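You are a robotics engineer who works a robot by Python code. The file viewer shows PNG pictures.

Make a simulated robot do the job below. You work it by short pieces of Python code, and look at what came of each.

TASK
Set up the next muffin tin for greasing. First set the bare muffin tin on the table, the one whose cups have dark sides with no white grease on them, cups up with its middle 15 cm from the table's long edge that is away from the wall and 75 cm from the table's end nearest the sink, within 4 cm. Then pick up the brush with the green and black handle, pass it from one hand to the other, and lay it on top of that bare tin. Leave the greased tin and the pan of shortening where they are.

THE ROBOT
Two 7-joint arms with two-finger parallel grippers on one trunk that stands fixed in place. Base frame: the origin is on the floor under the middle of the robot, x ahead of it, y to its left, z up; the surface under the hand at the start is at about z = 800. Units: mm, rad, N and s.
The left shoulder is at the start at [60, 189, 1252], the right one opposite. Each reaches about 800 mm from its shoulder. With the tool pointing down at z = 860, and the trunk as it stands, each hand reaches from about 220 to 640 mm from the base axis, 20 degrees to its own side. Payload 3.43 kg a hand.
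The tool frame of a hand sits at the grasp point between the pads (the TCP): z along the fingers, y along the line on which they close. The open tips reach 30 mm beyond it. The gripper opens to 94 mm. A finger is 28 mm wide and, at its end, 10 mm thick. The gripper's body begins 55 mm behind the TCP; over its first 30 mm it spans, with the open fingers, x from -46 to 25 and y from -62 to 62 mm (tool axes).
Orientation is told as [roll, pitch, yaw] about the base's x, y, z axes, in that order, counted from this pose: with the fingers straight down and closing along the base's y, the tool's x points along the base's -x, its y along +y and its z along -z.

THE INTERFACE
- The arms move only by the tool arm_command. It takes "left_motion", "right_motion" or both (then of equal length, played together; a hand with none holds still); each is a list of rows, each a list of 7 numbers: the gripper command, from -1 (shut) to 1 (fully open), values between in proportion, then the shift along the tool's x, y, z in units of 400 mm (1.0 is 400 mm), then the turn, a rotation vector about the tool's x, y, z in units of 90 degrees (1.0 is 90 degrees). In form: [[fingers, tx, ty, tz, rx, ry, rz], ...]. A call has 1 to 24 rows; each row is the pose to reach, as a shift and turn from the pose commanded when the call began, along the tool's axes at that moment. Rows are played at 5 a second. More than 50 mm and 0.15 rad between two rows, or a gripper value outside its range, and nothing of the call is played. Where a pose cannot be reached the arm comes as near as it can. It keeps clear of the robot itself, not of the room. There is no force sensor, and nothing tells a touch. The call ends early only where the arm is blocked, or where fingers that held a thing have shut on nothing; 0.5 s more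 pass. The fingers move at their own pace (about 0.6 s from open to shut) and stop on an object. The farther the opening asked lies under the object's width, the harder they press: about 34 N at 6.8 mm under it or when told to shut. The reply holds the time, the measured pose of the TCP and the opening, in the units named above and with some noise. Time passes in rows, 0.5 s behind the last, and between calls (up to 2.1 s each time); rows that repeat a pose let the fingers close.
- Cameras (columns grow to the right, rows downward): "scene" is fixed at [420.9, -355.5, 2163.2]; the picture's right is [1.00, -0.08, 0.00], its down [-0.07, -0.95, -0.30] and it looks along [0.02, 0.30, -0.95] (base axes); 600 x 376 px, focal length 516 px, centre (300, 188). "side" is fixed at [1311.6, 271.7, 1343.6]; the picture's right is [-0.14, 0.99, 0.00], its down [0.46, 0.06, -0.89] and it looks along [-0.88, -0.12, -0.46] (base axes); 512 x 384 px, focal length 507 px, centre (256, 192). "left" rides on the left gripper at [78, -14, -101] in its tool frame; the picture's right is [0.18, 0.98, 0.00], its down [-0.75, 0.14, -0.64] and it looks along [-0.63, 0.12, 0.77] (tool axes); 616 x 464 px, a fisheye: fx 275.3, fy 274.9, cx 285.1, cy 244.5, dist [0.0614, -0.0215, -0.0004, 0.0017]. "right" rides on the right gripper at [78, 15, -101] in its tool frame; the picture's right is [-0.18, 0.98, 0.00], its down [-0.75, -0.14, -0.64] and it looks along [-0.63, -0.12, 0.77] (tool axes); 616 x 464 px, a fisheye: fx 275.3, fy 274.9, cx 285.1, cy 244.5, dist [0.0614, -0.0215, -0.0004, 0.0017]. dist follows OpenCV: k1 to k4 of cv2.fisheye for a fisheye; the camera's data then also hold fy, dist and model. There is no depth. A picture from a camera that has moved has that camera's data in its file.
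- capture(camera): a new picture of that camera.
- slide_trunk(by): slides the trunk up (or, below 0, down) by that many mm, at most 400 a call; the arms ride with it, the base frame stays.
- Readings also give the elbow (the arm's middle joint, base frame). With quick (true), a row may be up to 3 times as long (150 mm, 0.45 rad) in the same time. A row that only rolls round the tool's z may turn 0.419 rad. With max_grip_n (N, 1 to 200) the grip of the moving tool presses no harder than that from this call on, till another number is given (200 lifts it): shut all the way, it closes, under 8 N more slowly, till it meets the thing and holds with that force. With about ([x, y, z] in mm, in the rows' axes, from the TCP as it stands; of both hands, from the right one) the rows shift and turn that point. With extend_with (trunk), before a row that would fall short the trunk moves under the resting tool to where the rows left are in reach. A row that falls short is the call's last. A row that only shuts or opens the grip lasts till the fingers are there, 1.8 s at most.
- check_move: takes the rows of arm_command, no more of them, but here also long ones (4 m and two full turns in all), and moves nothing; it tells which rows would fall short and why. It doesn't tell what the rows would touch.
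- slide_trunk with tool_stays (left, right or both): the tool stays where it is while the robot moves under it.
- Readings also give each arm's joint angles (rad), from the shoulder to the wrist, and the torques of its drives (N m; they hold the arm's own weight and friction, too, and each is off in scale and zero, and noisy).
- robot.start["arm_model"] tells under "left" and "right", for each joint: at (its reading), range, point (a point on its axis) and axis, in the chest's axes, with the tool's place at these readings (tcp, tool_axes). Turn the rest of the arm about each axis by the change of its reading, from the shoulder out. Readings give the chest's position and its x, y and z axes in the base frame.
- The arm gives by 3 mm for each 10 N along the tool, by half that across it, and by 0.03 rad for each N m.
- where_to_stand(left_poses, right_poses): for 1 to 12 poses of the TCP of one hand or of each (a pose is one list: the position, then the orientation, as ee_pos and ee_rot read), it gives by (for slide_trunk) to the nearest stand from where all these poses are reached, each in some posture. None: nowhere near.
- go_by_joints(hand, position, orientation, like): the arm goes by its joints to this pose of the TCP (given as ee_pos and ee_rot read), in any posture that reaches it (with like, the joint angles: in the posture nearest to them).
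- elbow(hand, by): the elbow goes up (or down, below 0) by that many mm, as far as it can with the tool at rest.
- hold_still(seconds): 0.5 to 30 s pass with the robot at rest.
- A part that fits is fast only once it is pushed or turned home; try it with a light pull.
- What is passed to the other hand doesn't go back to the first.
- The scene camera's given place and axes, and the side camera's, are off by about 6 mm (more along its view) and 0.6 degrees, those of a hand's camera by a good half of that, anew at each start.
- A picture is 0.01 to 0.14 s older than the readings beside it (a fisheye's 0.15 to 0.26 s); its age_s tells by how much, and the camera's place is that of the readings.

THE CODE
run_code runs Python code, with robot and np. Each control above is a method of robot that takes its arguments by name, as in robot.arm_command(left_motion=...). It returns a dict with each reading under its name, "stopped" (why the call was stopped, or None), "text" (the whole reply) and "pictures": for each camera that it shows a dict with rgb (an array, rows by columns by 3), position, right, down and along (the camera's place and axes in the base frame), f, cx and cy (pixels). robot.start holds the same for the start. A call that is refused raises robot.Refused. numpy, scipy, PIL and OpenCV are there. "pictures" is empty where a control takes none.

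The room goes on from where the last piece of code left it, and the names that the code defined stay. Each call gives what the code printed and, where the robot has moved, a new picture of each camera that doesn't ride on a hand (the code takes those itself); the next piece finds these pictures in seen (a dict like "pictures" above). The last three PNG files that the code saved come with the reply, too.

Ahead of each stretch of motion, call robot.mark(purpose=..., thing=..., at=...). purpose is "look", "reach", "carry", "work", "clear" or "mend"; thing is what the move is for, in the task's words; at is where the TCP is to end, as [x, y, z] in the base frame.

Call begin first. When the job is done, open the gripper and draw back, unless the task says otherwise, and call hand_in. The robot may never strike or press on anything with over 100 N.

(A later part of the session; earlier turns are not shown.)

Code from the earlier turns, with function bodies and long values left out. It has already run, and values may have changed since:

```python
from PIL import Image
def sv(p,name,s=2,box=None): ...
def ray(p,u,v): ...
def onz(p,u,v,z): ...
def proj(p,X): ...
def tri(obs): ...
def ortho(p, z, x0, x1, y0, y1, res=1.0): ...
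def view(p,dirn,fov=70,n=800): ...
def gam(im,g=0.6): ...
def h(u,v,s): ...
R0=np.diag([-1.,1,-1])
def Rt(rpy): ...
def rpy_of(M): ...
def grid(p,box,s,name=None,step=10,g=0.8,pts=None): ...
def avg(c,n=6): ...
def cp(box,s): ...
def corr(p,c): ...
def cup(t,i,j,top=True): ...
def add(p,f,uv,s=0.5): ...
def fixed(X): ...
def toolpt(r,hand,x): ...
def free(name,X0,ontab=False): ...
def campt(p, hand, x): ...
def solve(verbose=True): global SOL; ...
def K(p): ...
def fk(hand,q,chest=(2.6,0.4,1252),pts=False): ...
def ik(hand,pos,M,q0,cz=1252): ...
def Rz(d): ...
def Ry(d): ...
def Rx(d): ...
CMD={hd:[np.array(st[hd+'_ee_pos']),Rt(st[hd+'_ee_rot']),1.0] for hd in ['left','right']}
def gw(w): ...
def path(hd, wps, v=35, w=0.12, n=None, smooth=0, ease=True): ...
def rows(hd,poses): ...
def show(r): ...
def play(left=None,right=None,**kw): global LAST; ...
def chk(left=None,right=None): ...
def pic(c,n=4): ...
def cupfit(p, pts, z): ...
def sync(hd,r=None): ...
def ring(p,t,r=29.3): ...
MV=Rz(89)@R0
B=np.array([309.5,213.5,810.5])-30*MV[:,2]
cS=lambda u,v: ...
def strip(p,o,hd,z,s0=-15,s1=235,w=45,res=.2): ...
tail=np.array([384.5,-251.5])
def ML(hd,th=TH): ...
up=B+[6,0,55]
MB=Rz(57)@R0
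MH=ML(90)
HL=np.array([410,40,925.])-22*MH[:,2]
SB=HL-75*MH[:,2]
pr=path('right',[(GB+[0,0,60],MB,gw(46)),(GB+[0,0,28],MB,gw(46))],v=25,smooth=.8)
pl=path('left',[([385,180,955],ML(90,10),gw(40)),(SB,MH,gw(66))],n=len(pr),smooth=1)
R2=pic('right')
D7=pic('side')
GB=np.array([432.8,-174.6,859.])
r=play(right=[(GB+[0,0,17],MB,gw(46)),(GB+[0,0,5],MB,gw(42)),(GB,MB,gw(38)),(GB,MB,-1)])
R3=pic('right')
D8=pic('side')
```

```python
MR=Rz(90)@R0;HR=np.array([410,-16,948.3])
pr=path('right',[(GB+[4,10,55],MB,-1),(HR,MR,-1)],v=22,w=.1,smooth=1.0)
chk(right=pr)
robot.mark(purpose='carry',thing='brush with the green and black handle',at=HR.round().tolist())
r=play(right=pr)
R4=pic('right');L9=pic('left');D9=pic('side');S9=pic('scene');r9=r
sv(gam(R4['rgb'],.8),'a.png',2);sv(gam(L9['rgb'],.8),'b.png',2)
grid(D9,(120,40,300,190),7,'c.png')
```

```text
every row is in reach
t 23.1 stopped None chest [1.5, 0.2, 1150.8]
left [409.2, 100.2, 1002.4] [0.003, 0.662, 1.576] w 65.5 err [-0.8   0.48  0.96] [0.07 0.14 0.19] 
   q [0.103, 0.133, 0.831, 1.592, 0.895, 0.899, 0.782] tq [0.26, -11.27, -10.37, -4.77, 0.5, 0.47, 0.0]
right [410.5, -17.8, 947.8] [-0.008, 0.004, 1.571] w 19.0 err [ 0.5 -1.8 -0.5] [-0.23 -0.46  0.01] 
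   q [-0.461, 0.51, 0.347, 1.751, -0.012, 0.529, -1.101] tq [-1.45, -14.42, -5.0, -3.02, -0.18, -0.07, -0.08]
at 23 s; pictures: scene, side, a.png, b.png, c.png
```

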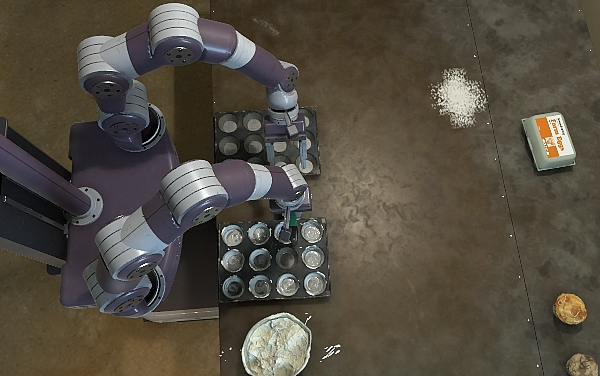

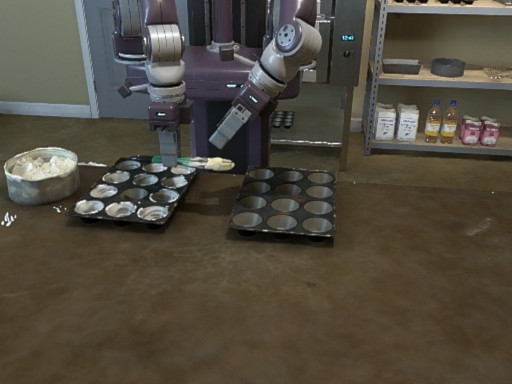

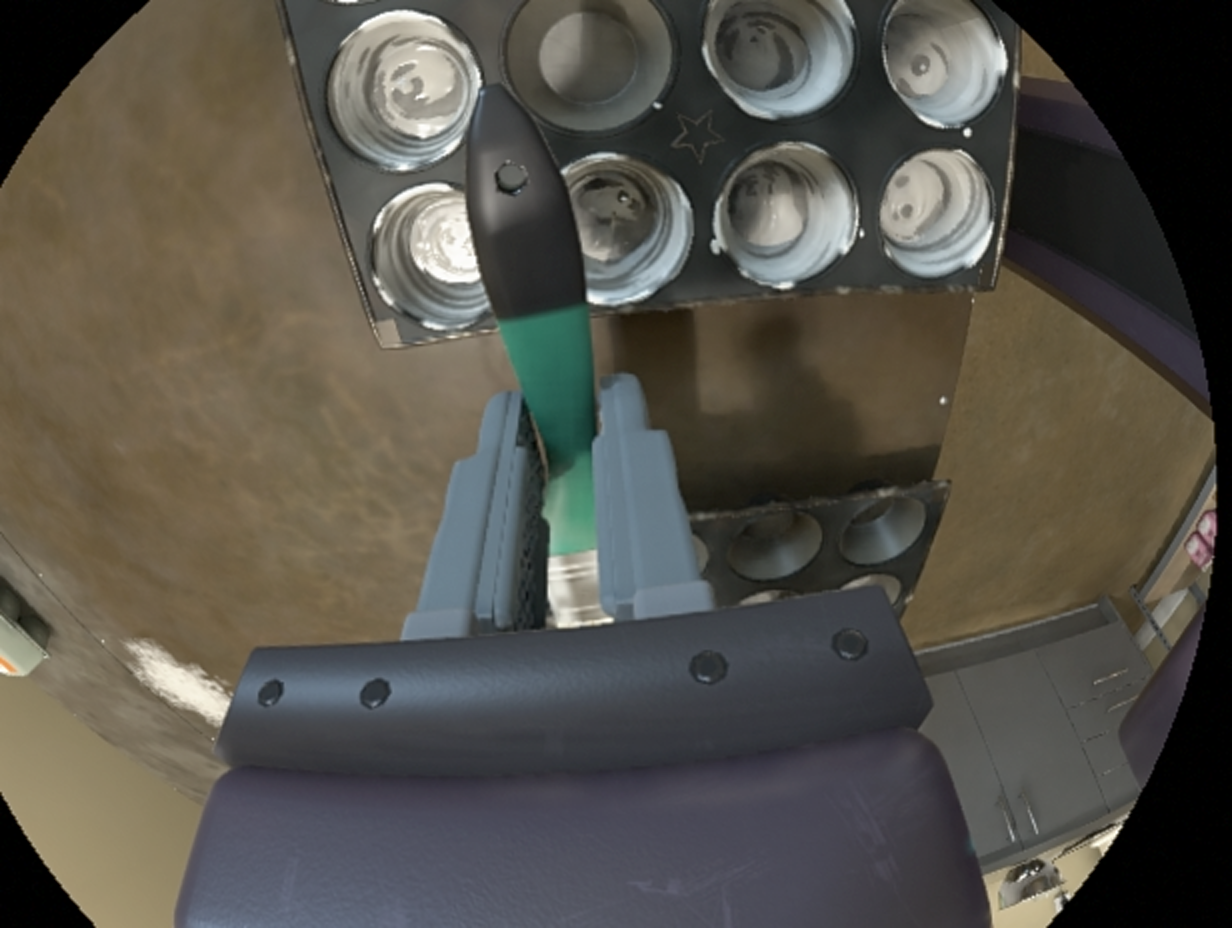

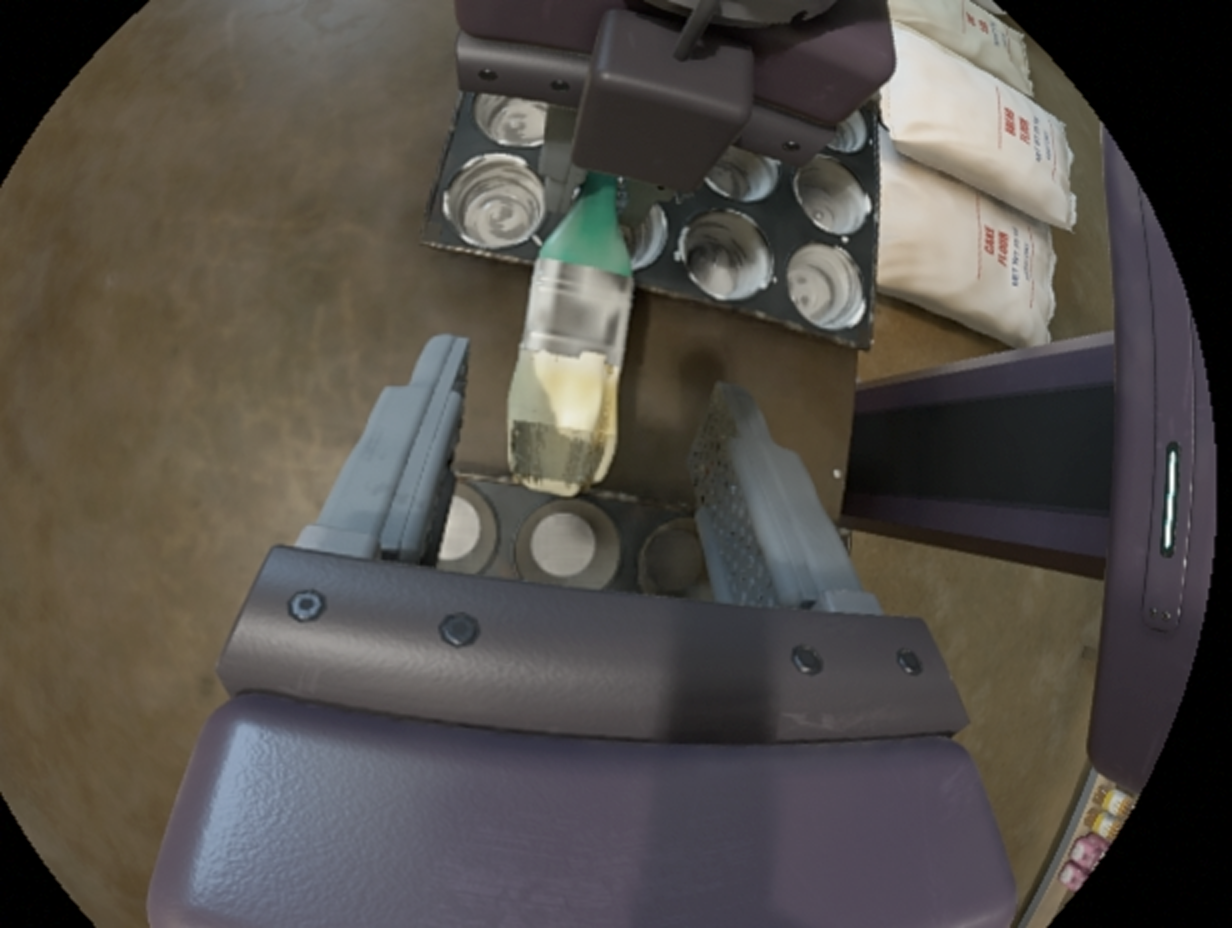

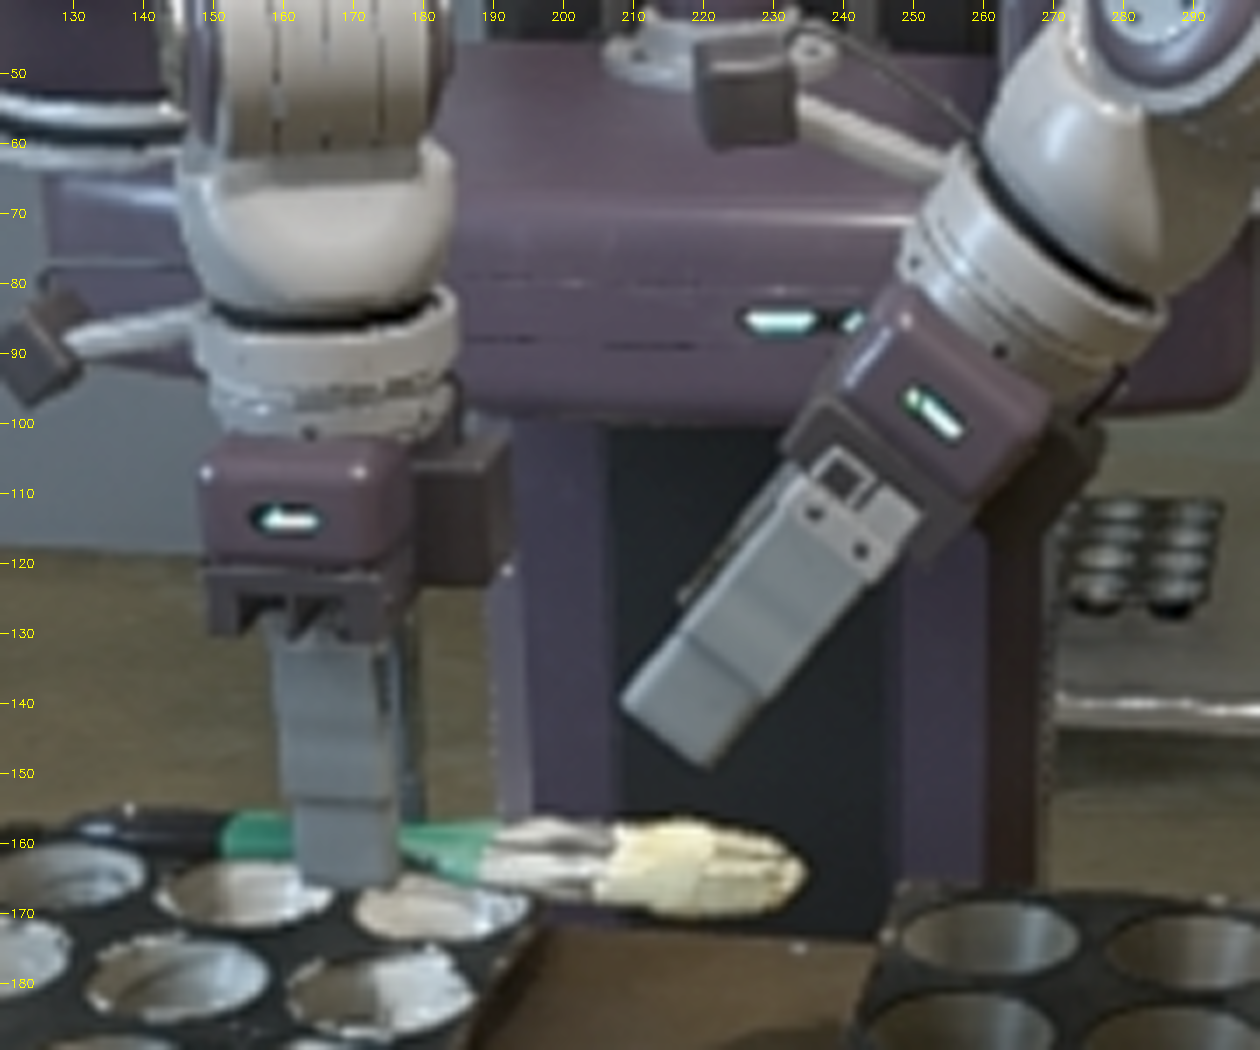

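```python
c=cp((120,40),7)
print('band start',tri([(K(L9),*h(584,266,2)),(K(D9),*c(489,851))]))
print('band end',tri([(K(L9),*h(572,355,2)),(K(D9),*c(607,862))]))
print('tip',tri([(K(L9),*h(556,492,2)),(K(D9),*c(800,872))]))
Image.fromarray(strip(L9,np.array([410,-108.]),90,925)).save('a.png')
# camera cube corner and right wrist side in the side picture
for nm,uv,x in [('cam',(697,90),423),('wrist',(456,200),410),('box',(507,570),395)]:
    d=ray(K(D9),*c(*uv));o=K(D9)['position'];print(nm,o+d*(x-o[0])/d[0])
print(HL-SB)
pl=path('left',[(HL,MH,gw(62))],v=20);chk(left=pl)
```

```text
band start (array([411.36,  20.78, 923.69]), [array([ 0.1, -0.7]), array([0.3, 0.1])])
band end (array([410.64,  55.64, 922.14]), [array([ 0. , -1.7]), array([0.6, 0.1])])
tip (array([408.63, 109.41, 921.84]), [array([0. , 0.3]), array([-0.1,  0. ])])
cam [ 423.     89.43 1143.01]
wrist [ 410.     21.83 1109.56]
box [ 395.     25.8  1002.71]
[  0.   -46.17 -59.1 ]
every row is in reach
at 23 s; pictures: scene, side, a.png
```

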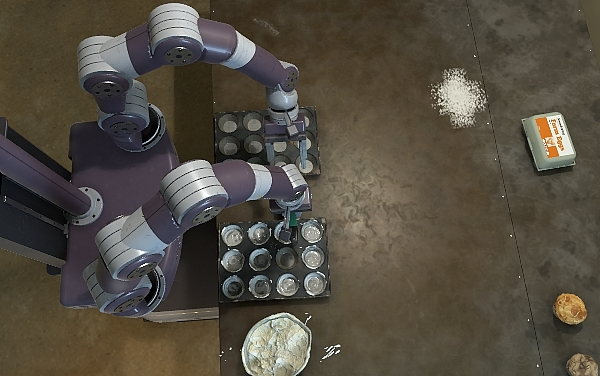

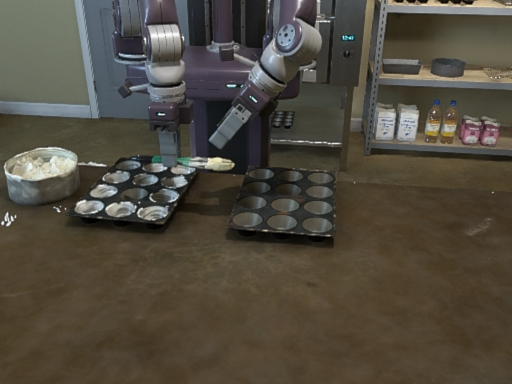

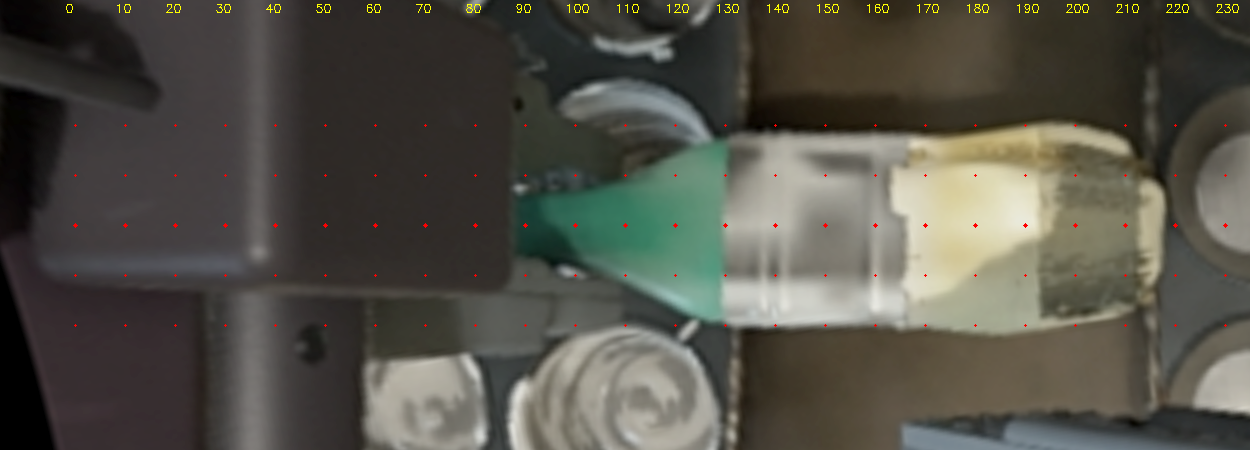

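```python
HL=np.array([411.3,36.8,922.])-22*MH[:,2]
robot.mark(purpose='reach',thing='brush with the green and black handle',at=HL.round().tolist())
r=play(left=path('left',[(HL,MH,gw(60))],v=20)+[(HL,MH,-1)])
L10=pic('left');D10=pic('side');r10=r
sv(gam(L10['rgb'],.8),'b.png',2)
grid(D10,(120,40,300,190),7,'c.png')
```

```text
t 25.9 stopped None chest [1.5, 0.0, 1150.8]
left [411.8, 49.7, 939.3] [-0.005, 0.659, 1.565] w 37.5 err [ 0.5  -0.64 -0.04] [ 0.24 -0.23 -0.16] 
   q [-0.035, 0.262, 0.935, 1.499, 1.091, 0.763, 0.667] tq [-0.21, -12.45, -10.48, -4.93, 0.89, 0.32, 0.09]
right [411.2, -17.5, 947.2] [-0.003, 0.003, 1.57] w 18.5 err [ 1.2 -1.5 -1.1] [-0.17 -0.17 -0.05] 
   q [-0.457, 0.511, 0.347, 1.749, -0.009, 0.531, -1.103] tq [-3.38, -14.49, -5.25, -3.03, 0.01, 0.07, -0.17]
at 26 s; pictures: scene, side, b.png, c.png
```

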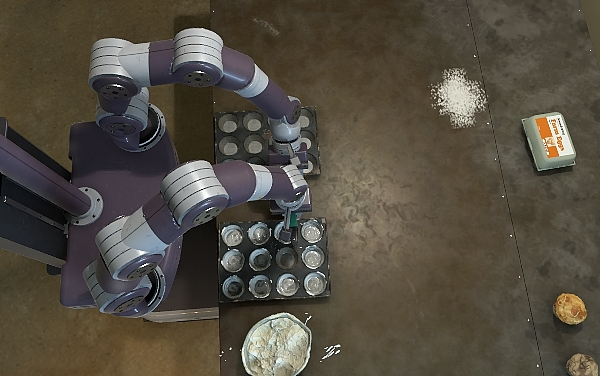

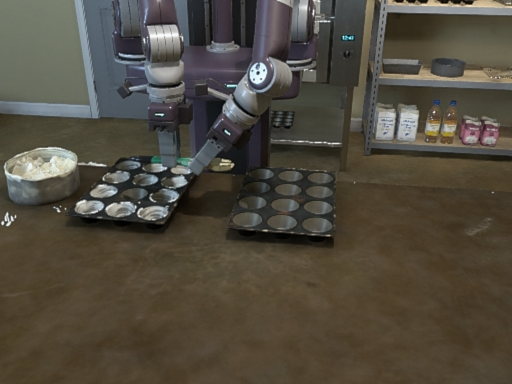

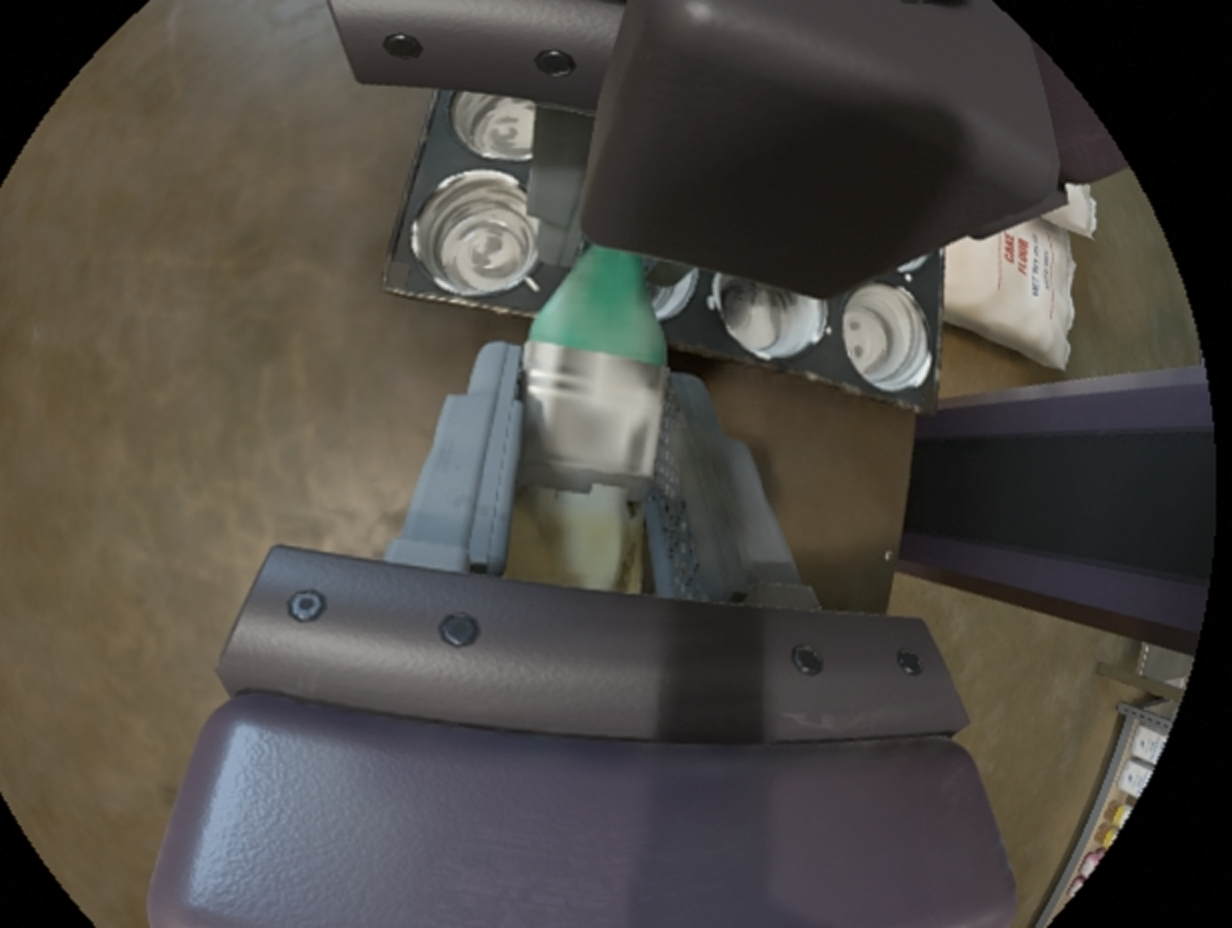

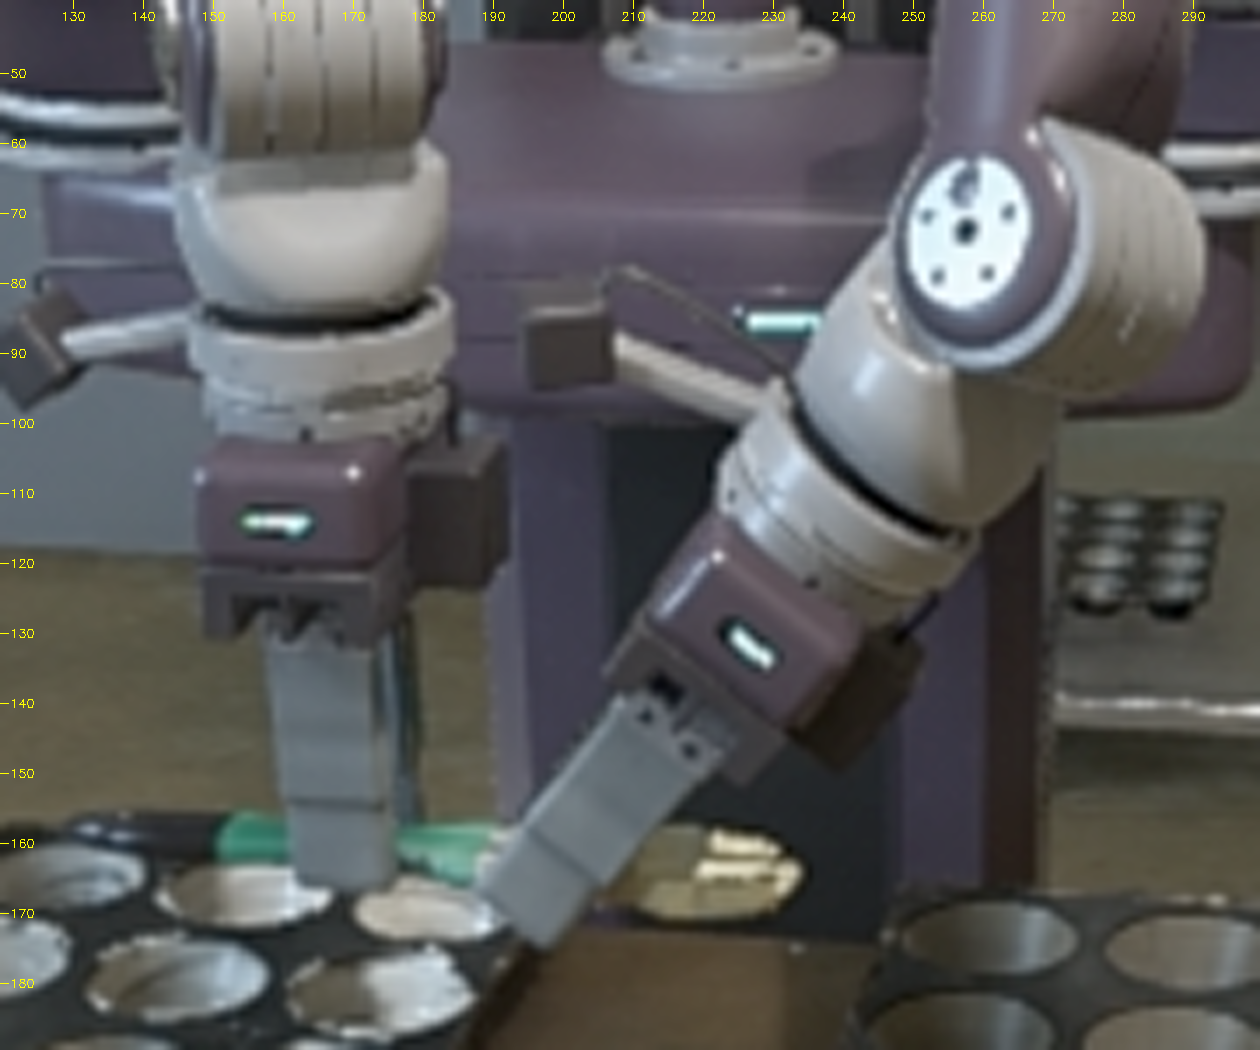

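```python
RE=np.array([410,-160,1015.])
robot.mark(purpose='clear',thing='brush with the green and black handle',at=RE.tolist())
pr=[(HR,MR,gw(50))]+[(p,M,max(g,gw(50))) for p,M,g in path('right',[(HR+[0,-22,30],MR,gw(65)),(RE,MR,1)],v=32,smooth=.6)]
r=play(right=pr)
L11=pic('left');D11=pic('side');S11=pic('scene');r11=r
sv(gam(L11['rgb'],.8),'b.png',2)
grid(D11,(120,120,260,200),9,'c.png')
Image.fromarray(np.vstack([strip(p,np.array([411.5,-108.]),90,923) for p in [L11,S11]])).save('a.png')
```

```text
t 29.0 stopped None chest [1.4, -0.4, 1150.8]
left [411.5, 50.8, 938.2] [0.001, 0.657, 1.569] w 37.3 err [ 0.2   0.46 -1.14] [ 0.36  0.04 -0.14] 
   q [-0.038, 0.265, 0.93, 1.497, 1.086, 0.761, 0.675] tq [0.28, -12.44, -10.43, -4.38, 0.45, 0.58, 0.0]
right [411.7, -159.6, 1013.5] [-0.006, 0.001, 1.576] w 92.2 err [ 1.7  0.4 -1.5] [-0.06 -0.34  0.3 ] 
   q [-0.084, 0.276, 0.321, 1.908, -0.003, 0.63, -1.491] tq [-1.61, -11.13, -4.79, -3.84, -0.19, -0.04, -0.1]
at 29 s; pictures: scene, side, b.png, c.png, a.png
```

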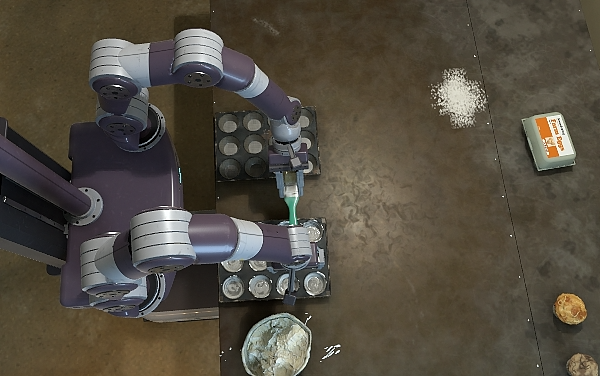

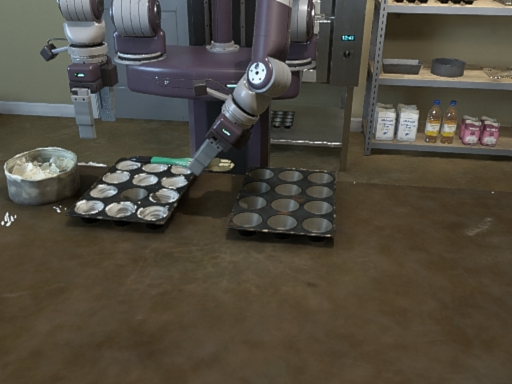

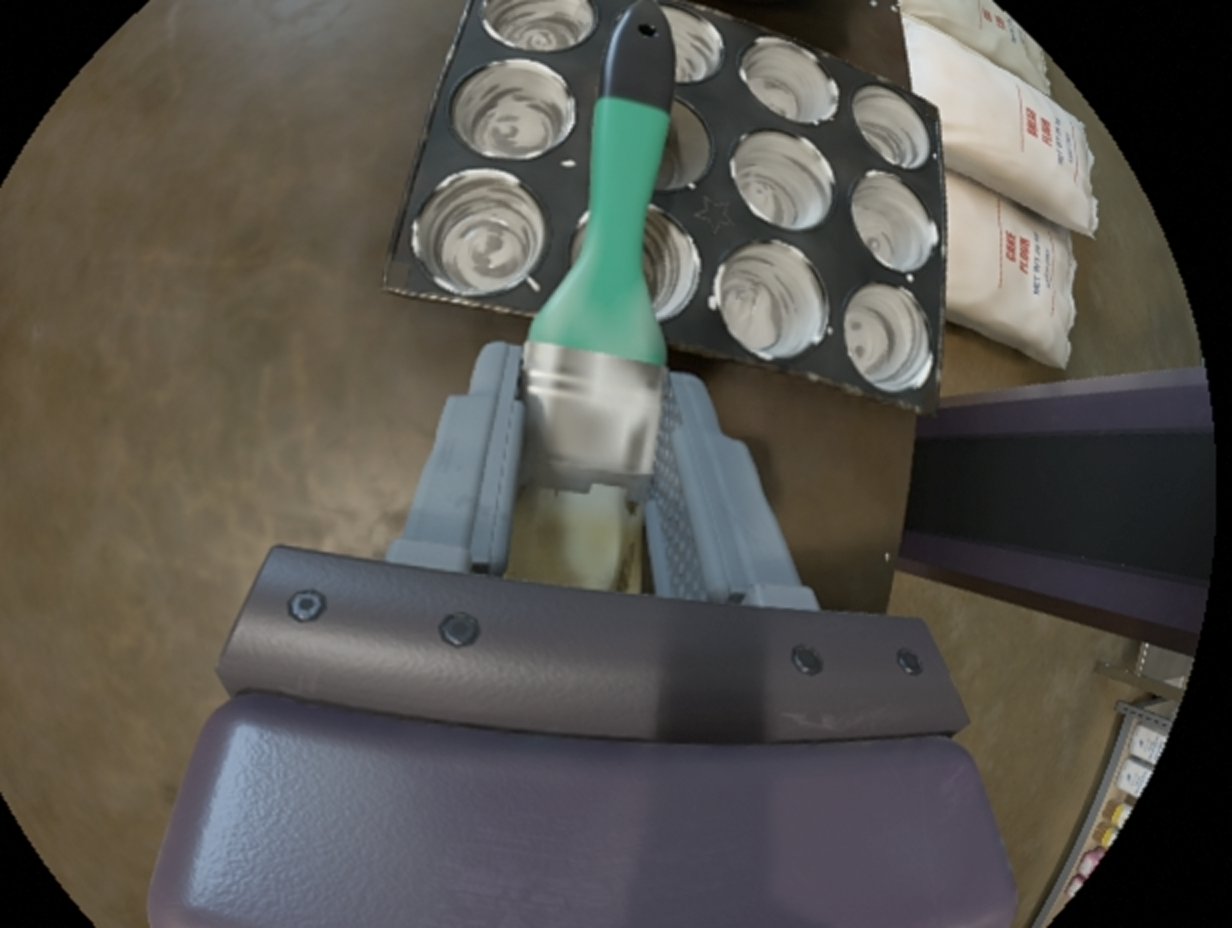

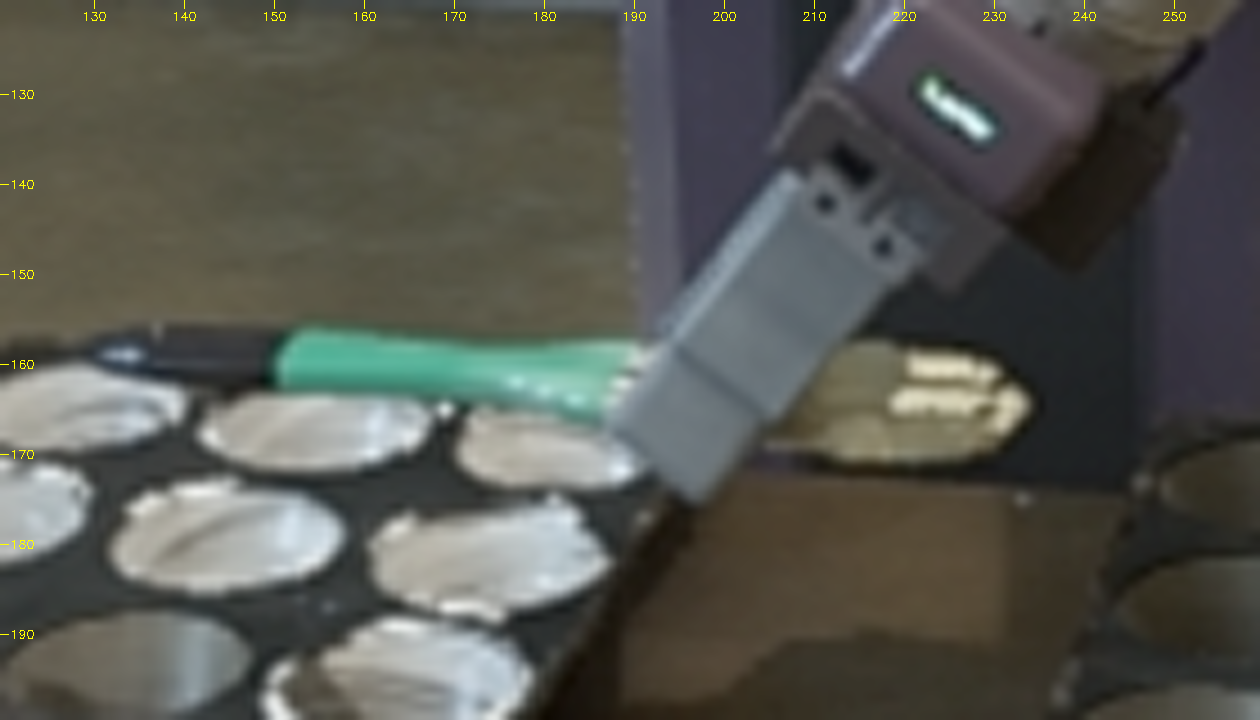

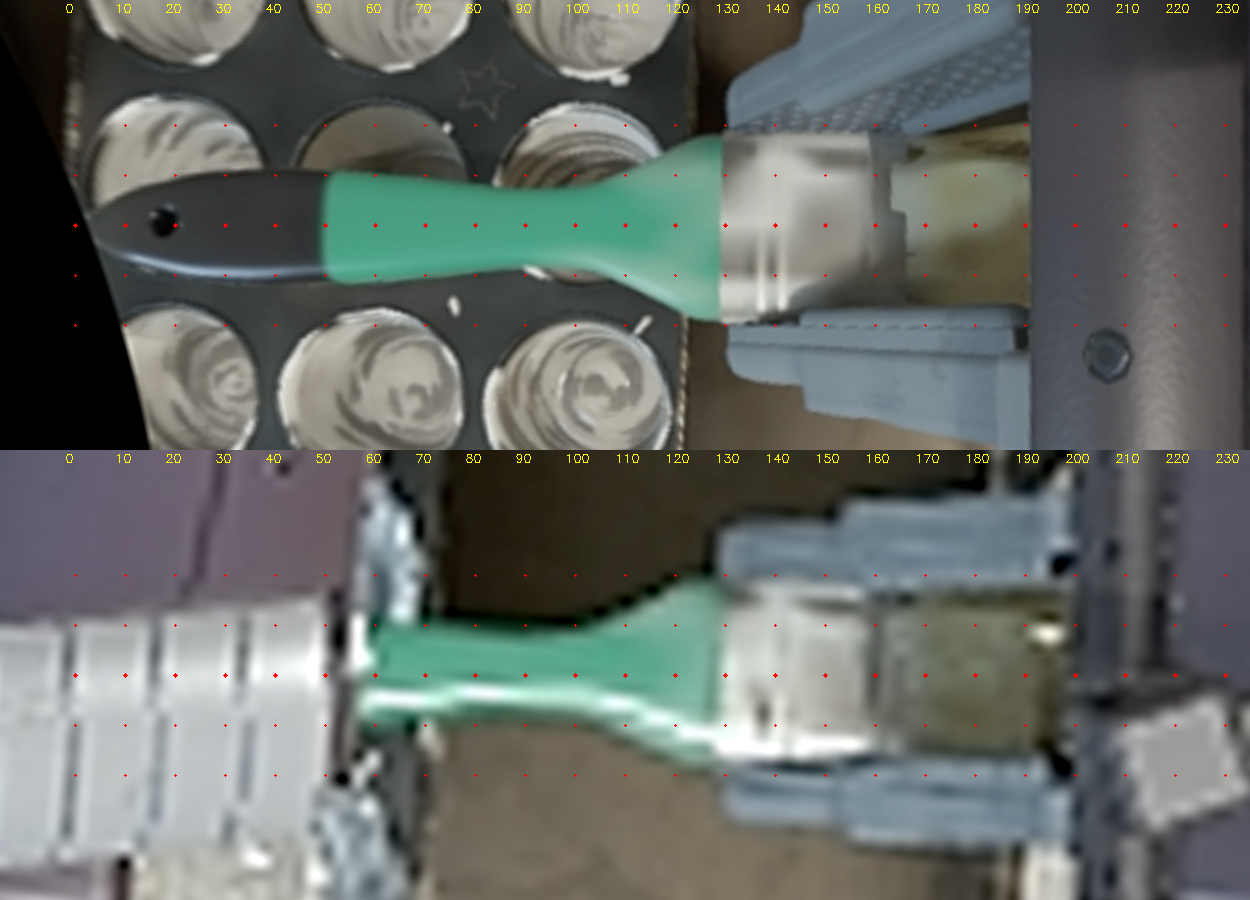

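```python
LAY=np.array([354.2,230.5,850.7])
pl=path('left',[(LAY+[0,0,58],MH,-1),(LAY+[0,0,14],MH,-1)],v=26,smooth=1.2)
chk(left=pl+[(LAY,MH,-1)])
robot.mark(purpose='carry',thing='brush with the green and black handle',at=LAY.round().tolist())
r=play(left=pl)
L12=pic('left');D12=pic('side');S12=pic('scene');r12=r
sv(gam(L12['rgb'],.8),'b.png',2)
grid(D12,(200,130,350,250),8,'c.png')
```

```text
every row is in reach
t 32.0 stopped None chest [1.2, 0.2, 1150.8]
left [352.6, 227.7, 865.9] [0.0, 0.663, 1.569] w 37.3 err [-1.6 -2.8  1.2] [ 0.01 -0.   -0.1 ] 
   q [0.513, 0.449, 1.002, 1.424, 0.822, 0.82, 0.318] tq [0.18, -12.56, -9.23, -2.67, 0.16, 0.72, 0.03]
right [412.1, -159.3, 1014.0] [-0.006, 0.001, 1.576] w 92.2 err [ 2.1  0.7 -1. ] [-0.06 -0.34  0.3 ] 
   q [-0.084, 0.276, 0.321, 1.908, -0.003, 0.63, -1.491] tq [-1.46, -10.85, -4.75, -3.84, -0.16, -0.03, -0.12]
at 32 s; pictures: scene, side, b.png, c.png
```

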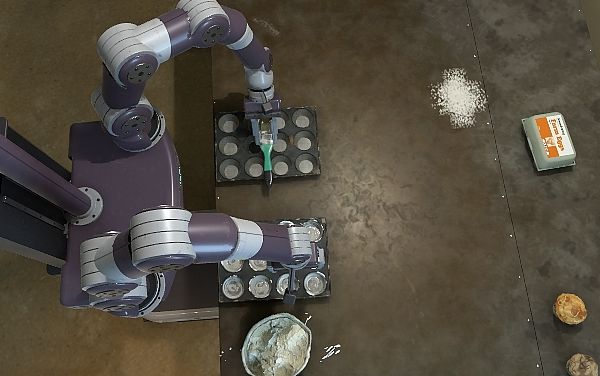

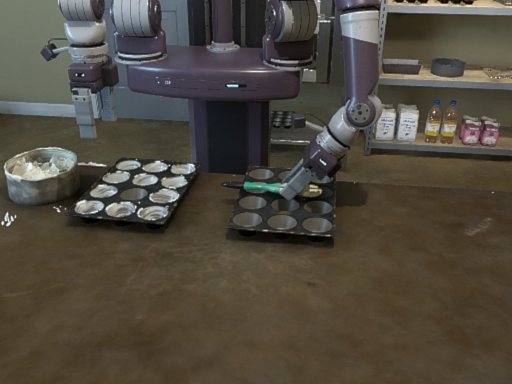

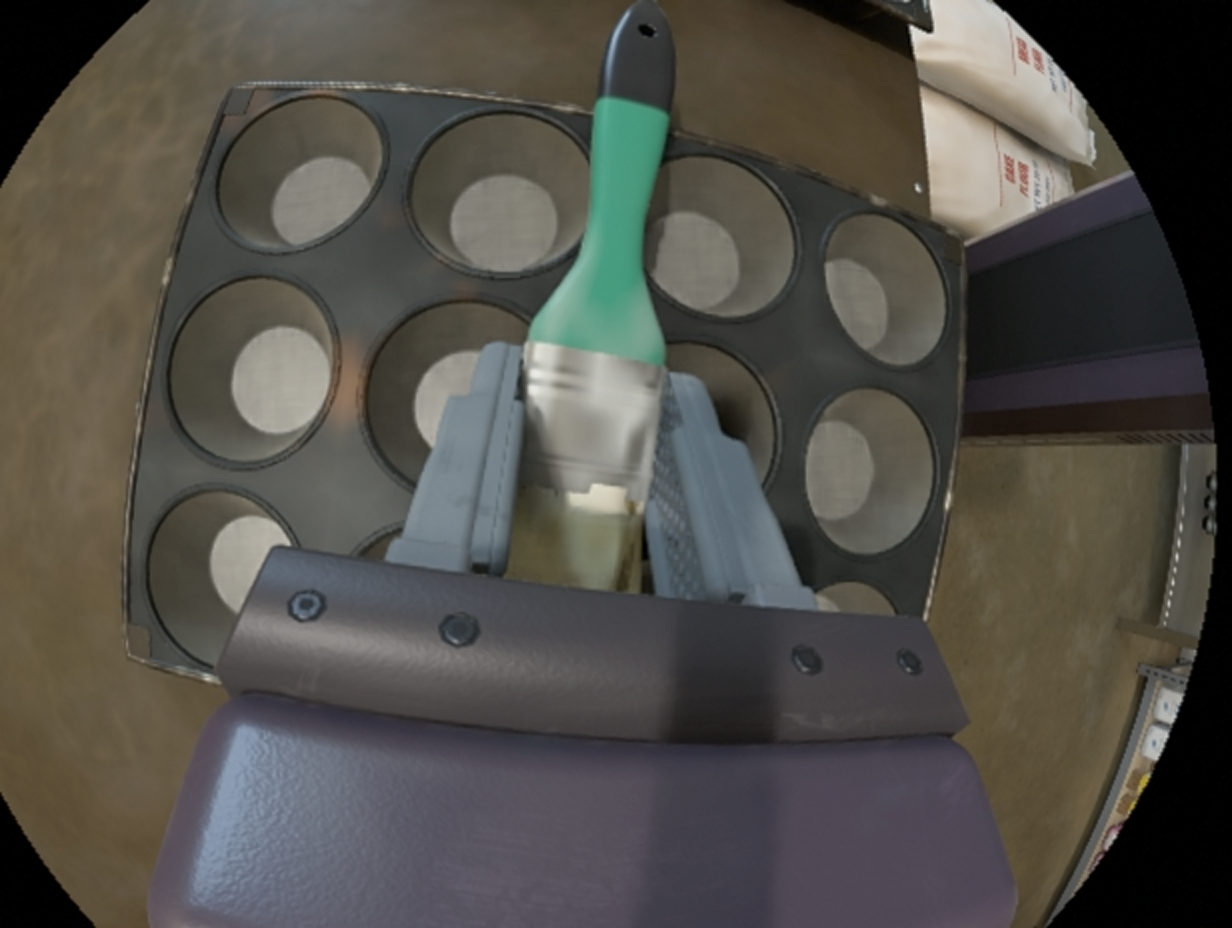

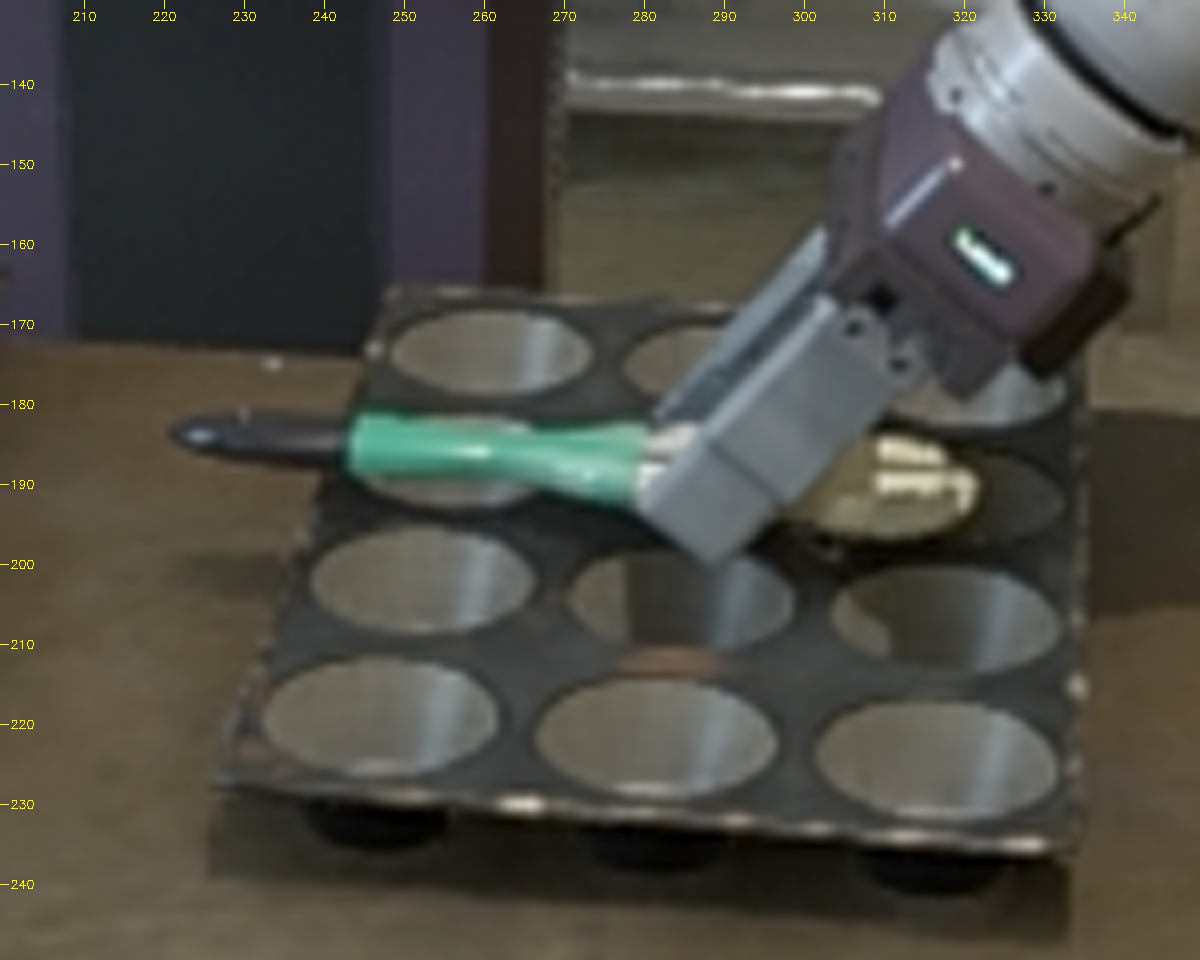

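```python
c0=CMD['left'][0].copy()
r=play(left=[(c0+[1,2,-8],MH,-1),(c0+[1.5,3,-13],MH,-1),(c0+[1.5,3,-15.3],MH,-1)])
L13=pic('left');D13=pic('side')
sv(gam(L13['rgb'],.8),'b.png',2)
grid(D13,(200,130,350,250),8,'c.png')
R13=pic('right');sv(gam(R13['rgb'],.8),'a.png',2)
```

```text
t 32.8 stopped None chest [1.3, -1.0, 1151.2]
left [357.0, 233.8, 853.6] [0.003, 0.661, 1.573] w 37.1 err [1.3 0.3 4.2] [0.13 0.14 0.02] 
   q [0.525, 0.508, 0.993, 1.379, 0.812, 0.822, 0.314] tq [0.94, -9.59, -6.55, -1.87, -0.54, -0.61, -0.07]
right [410.7, -160.0, 1015.0] [-0.007, 0.002, 1.576] w 92.2 err [0.7 0.  0. ] [-0.11 -0.4   0.3 ] 
   q [-0.084, 0.278, 0.321, 1.908, -0.003, 0.63, -1.491] tq [-1.4, -10.76, -4.69, -3.95, -0.15, -0.04, -0.12]
at 33 s; pictures: scene, side, b.png, c.png, a.png
```

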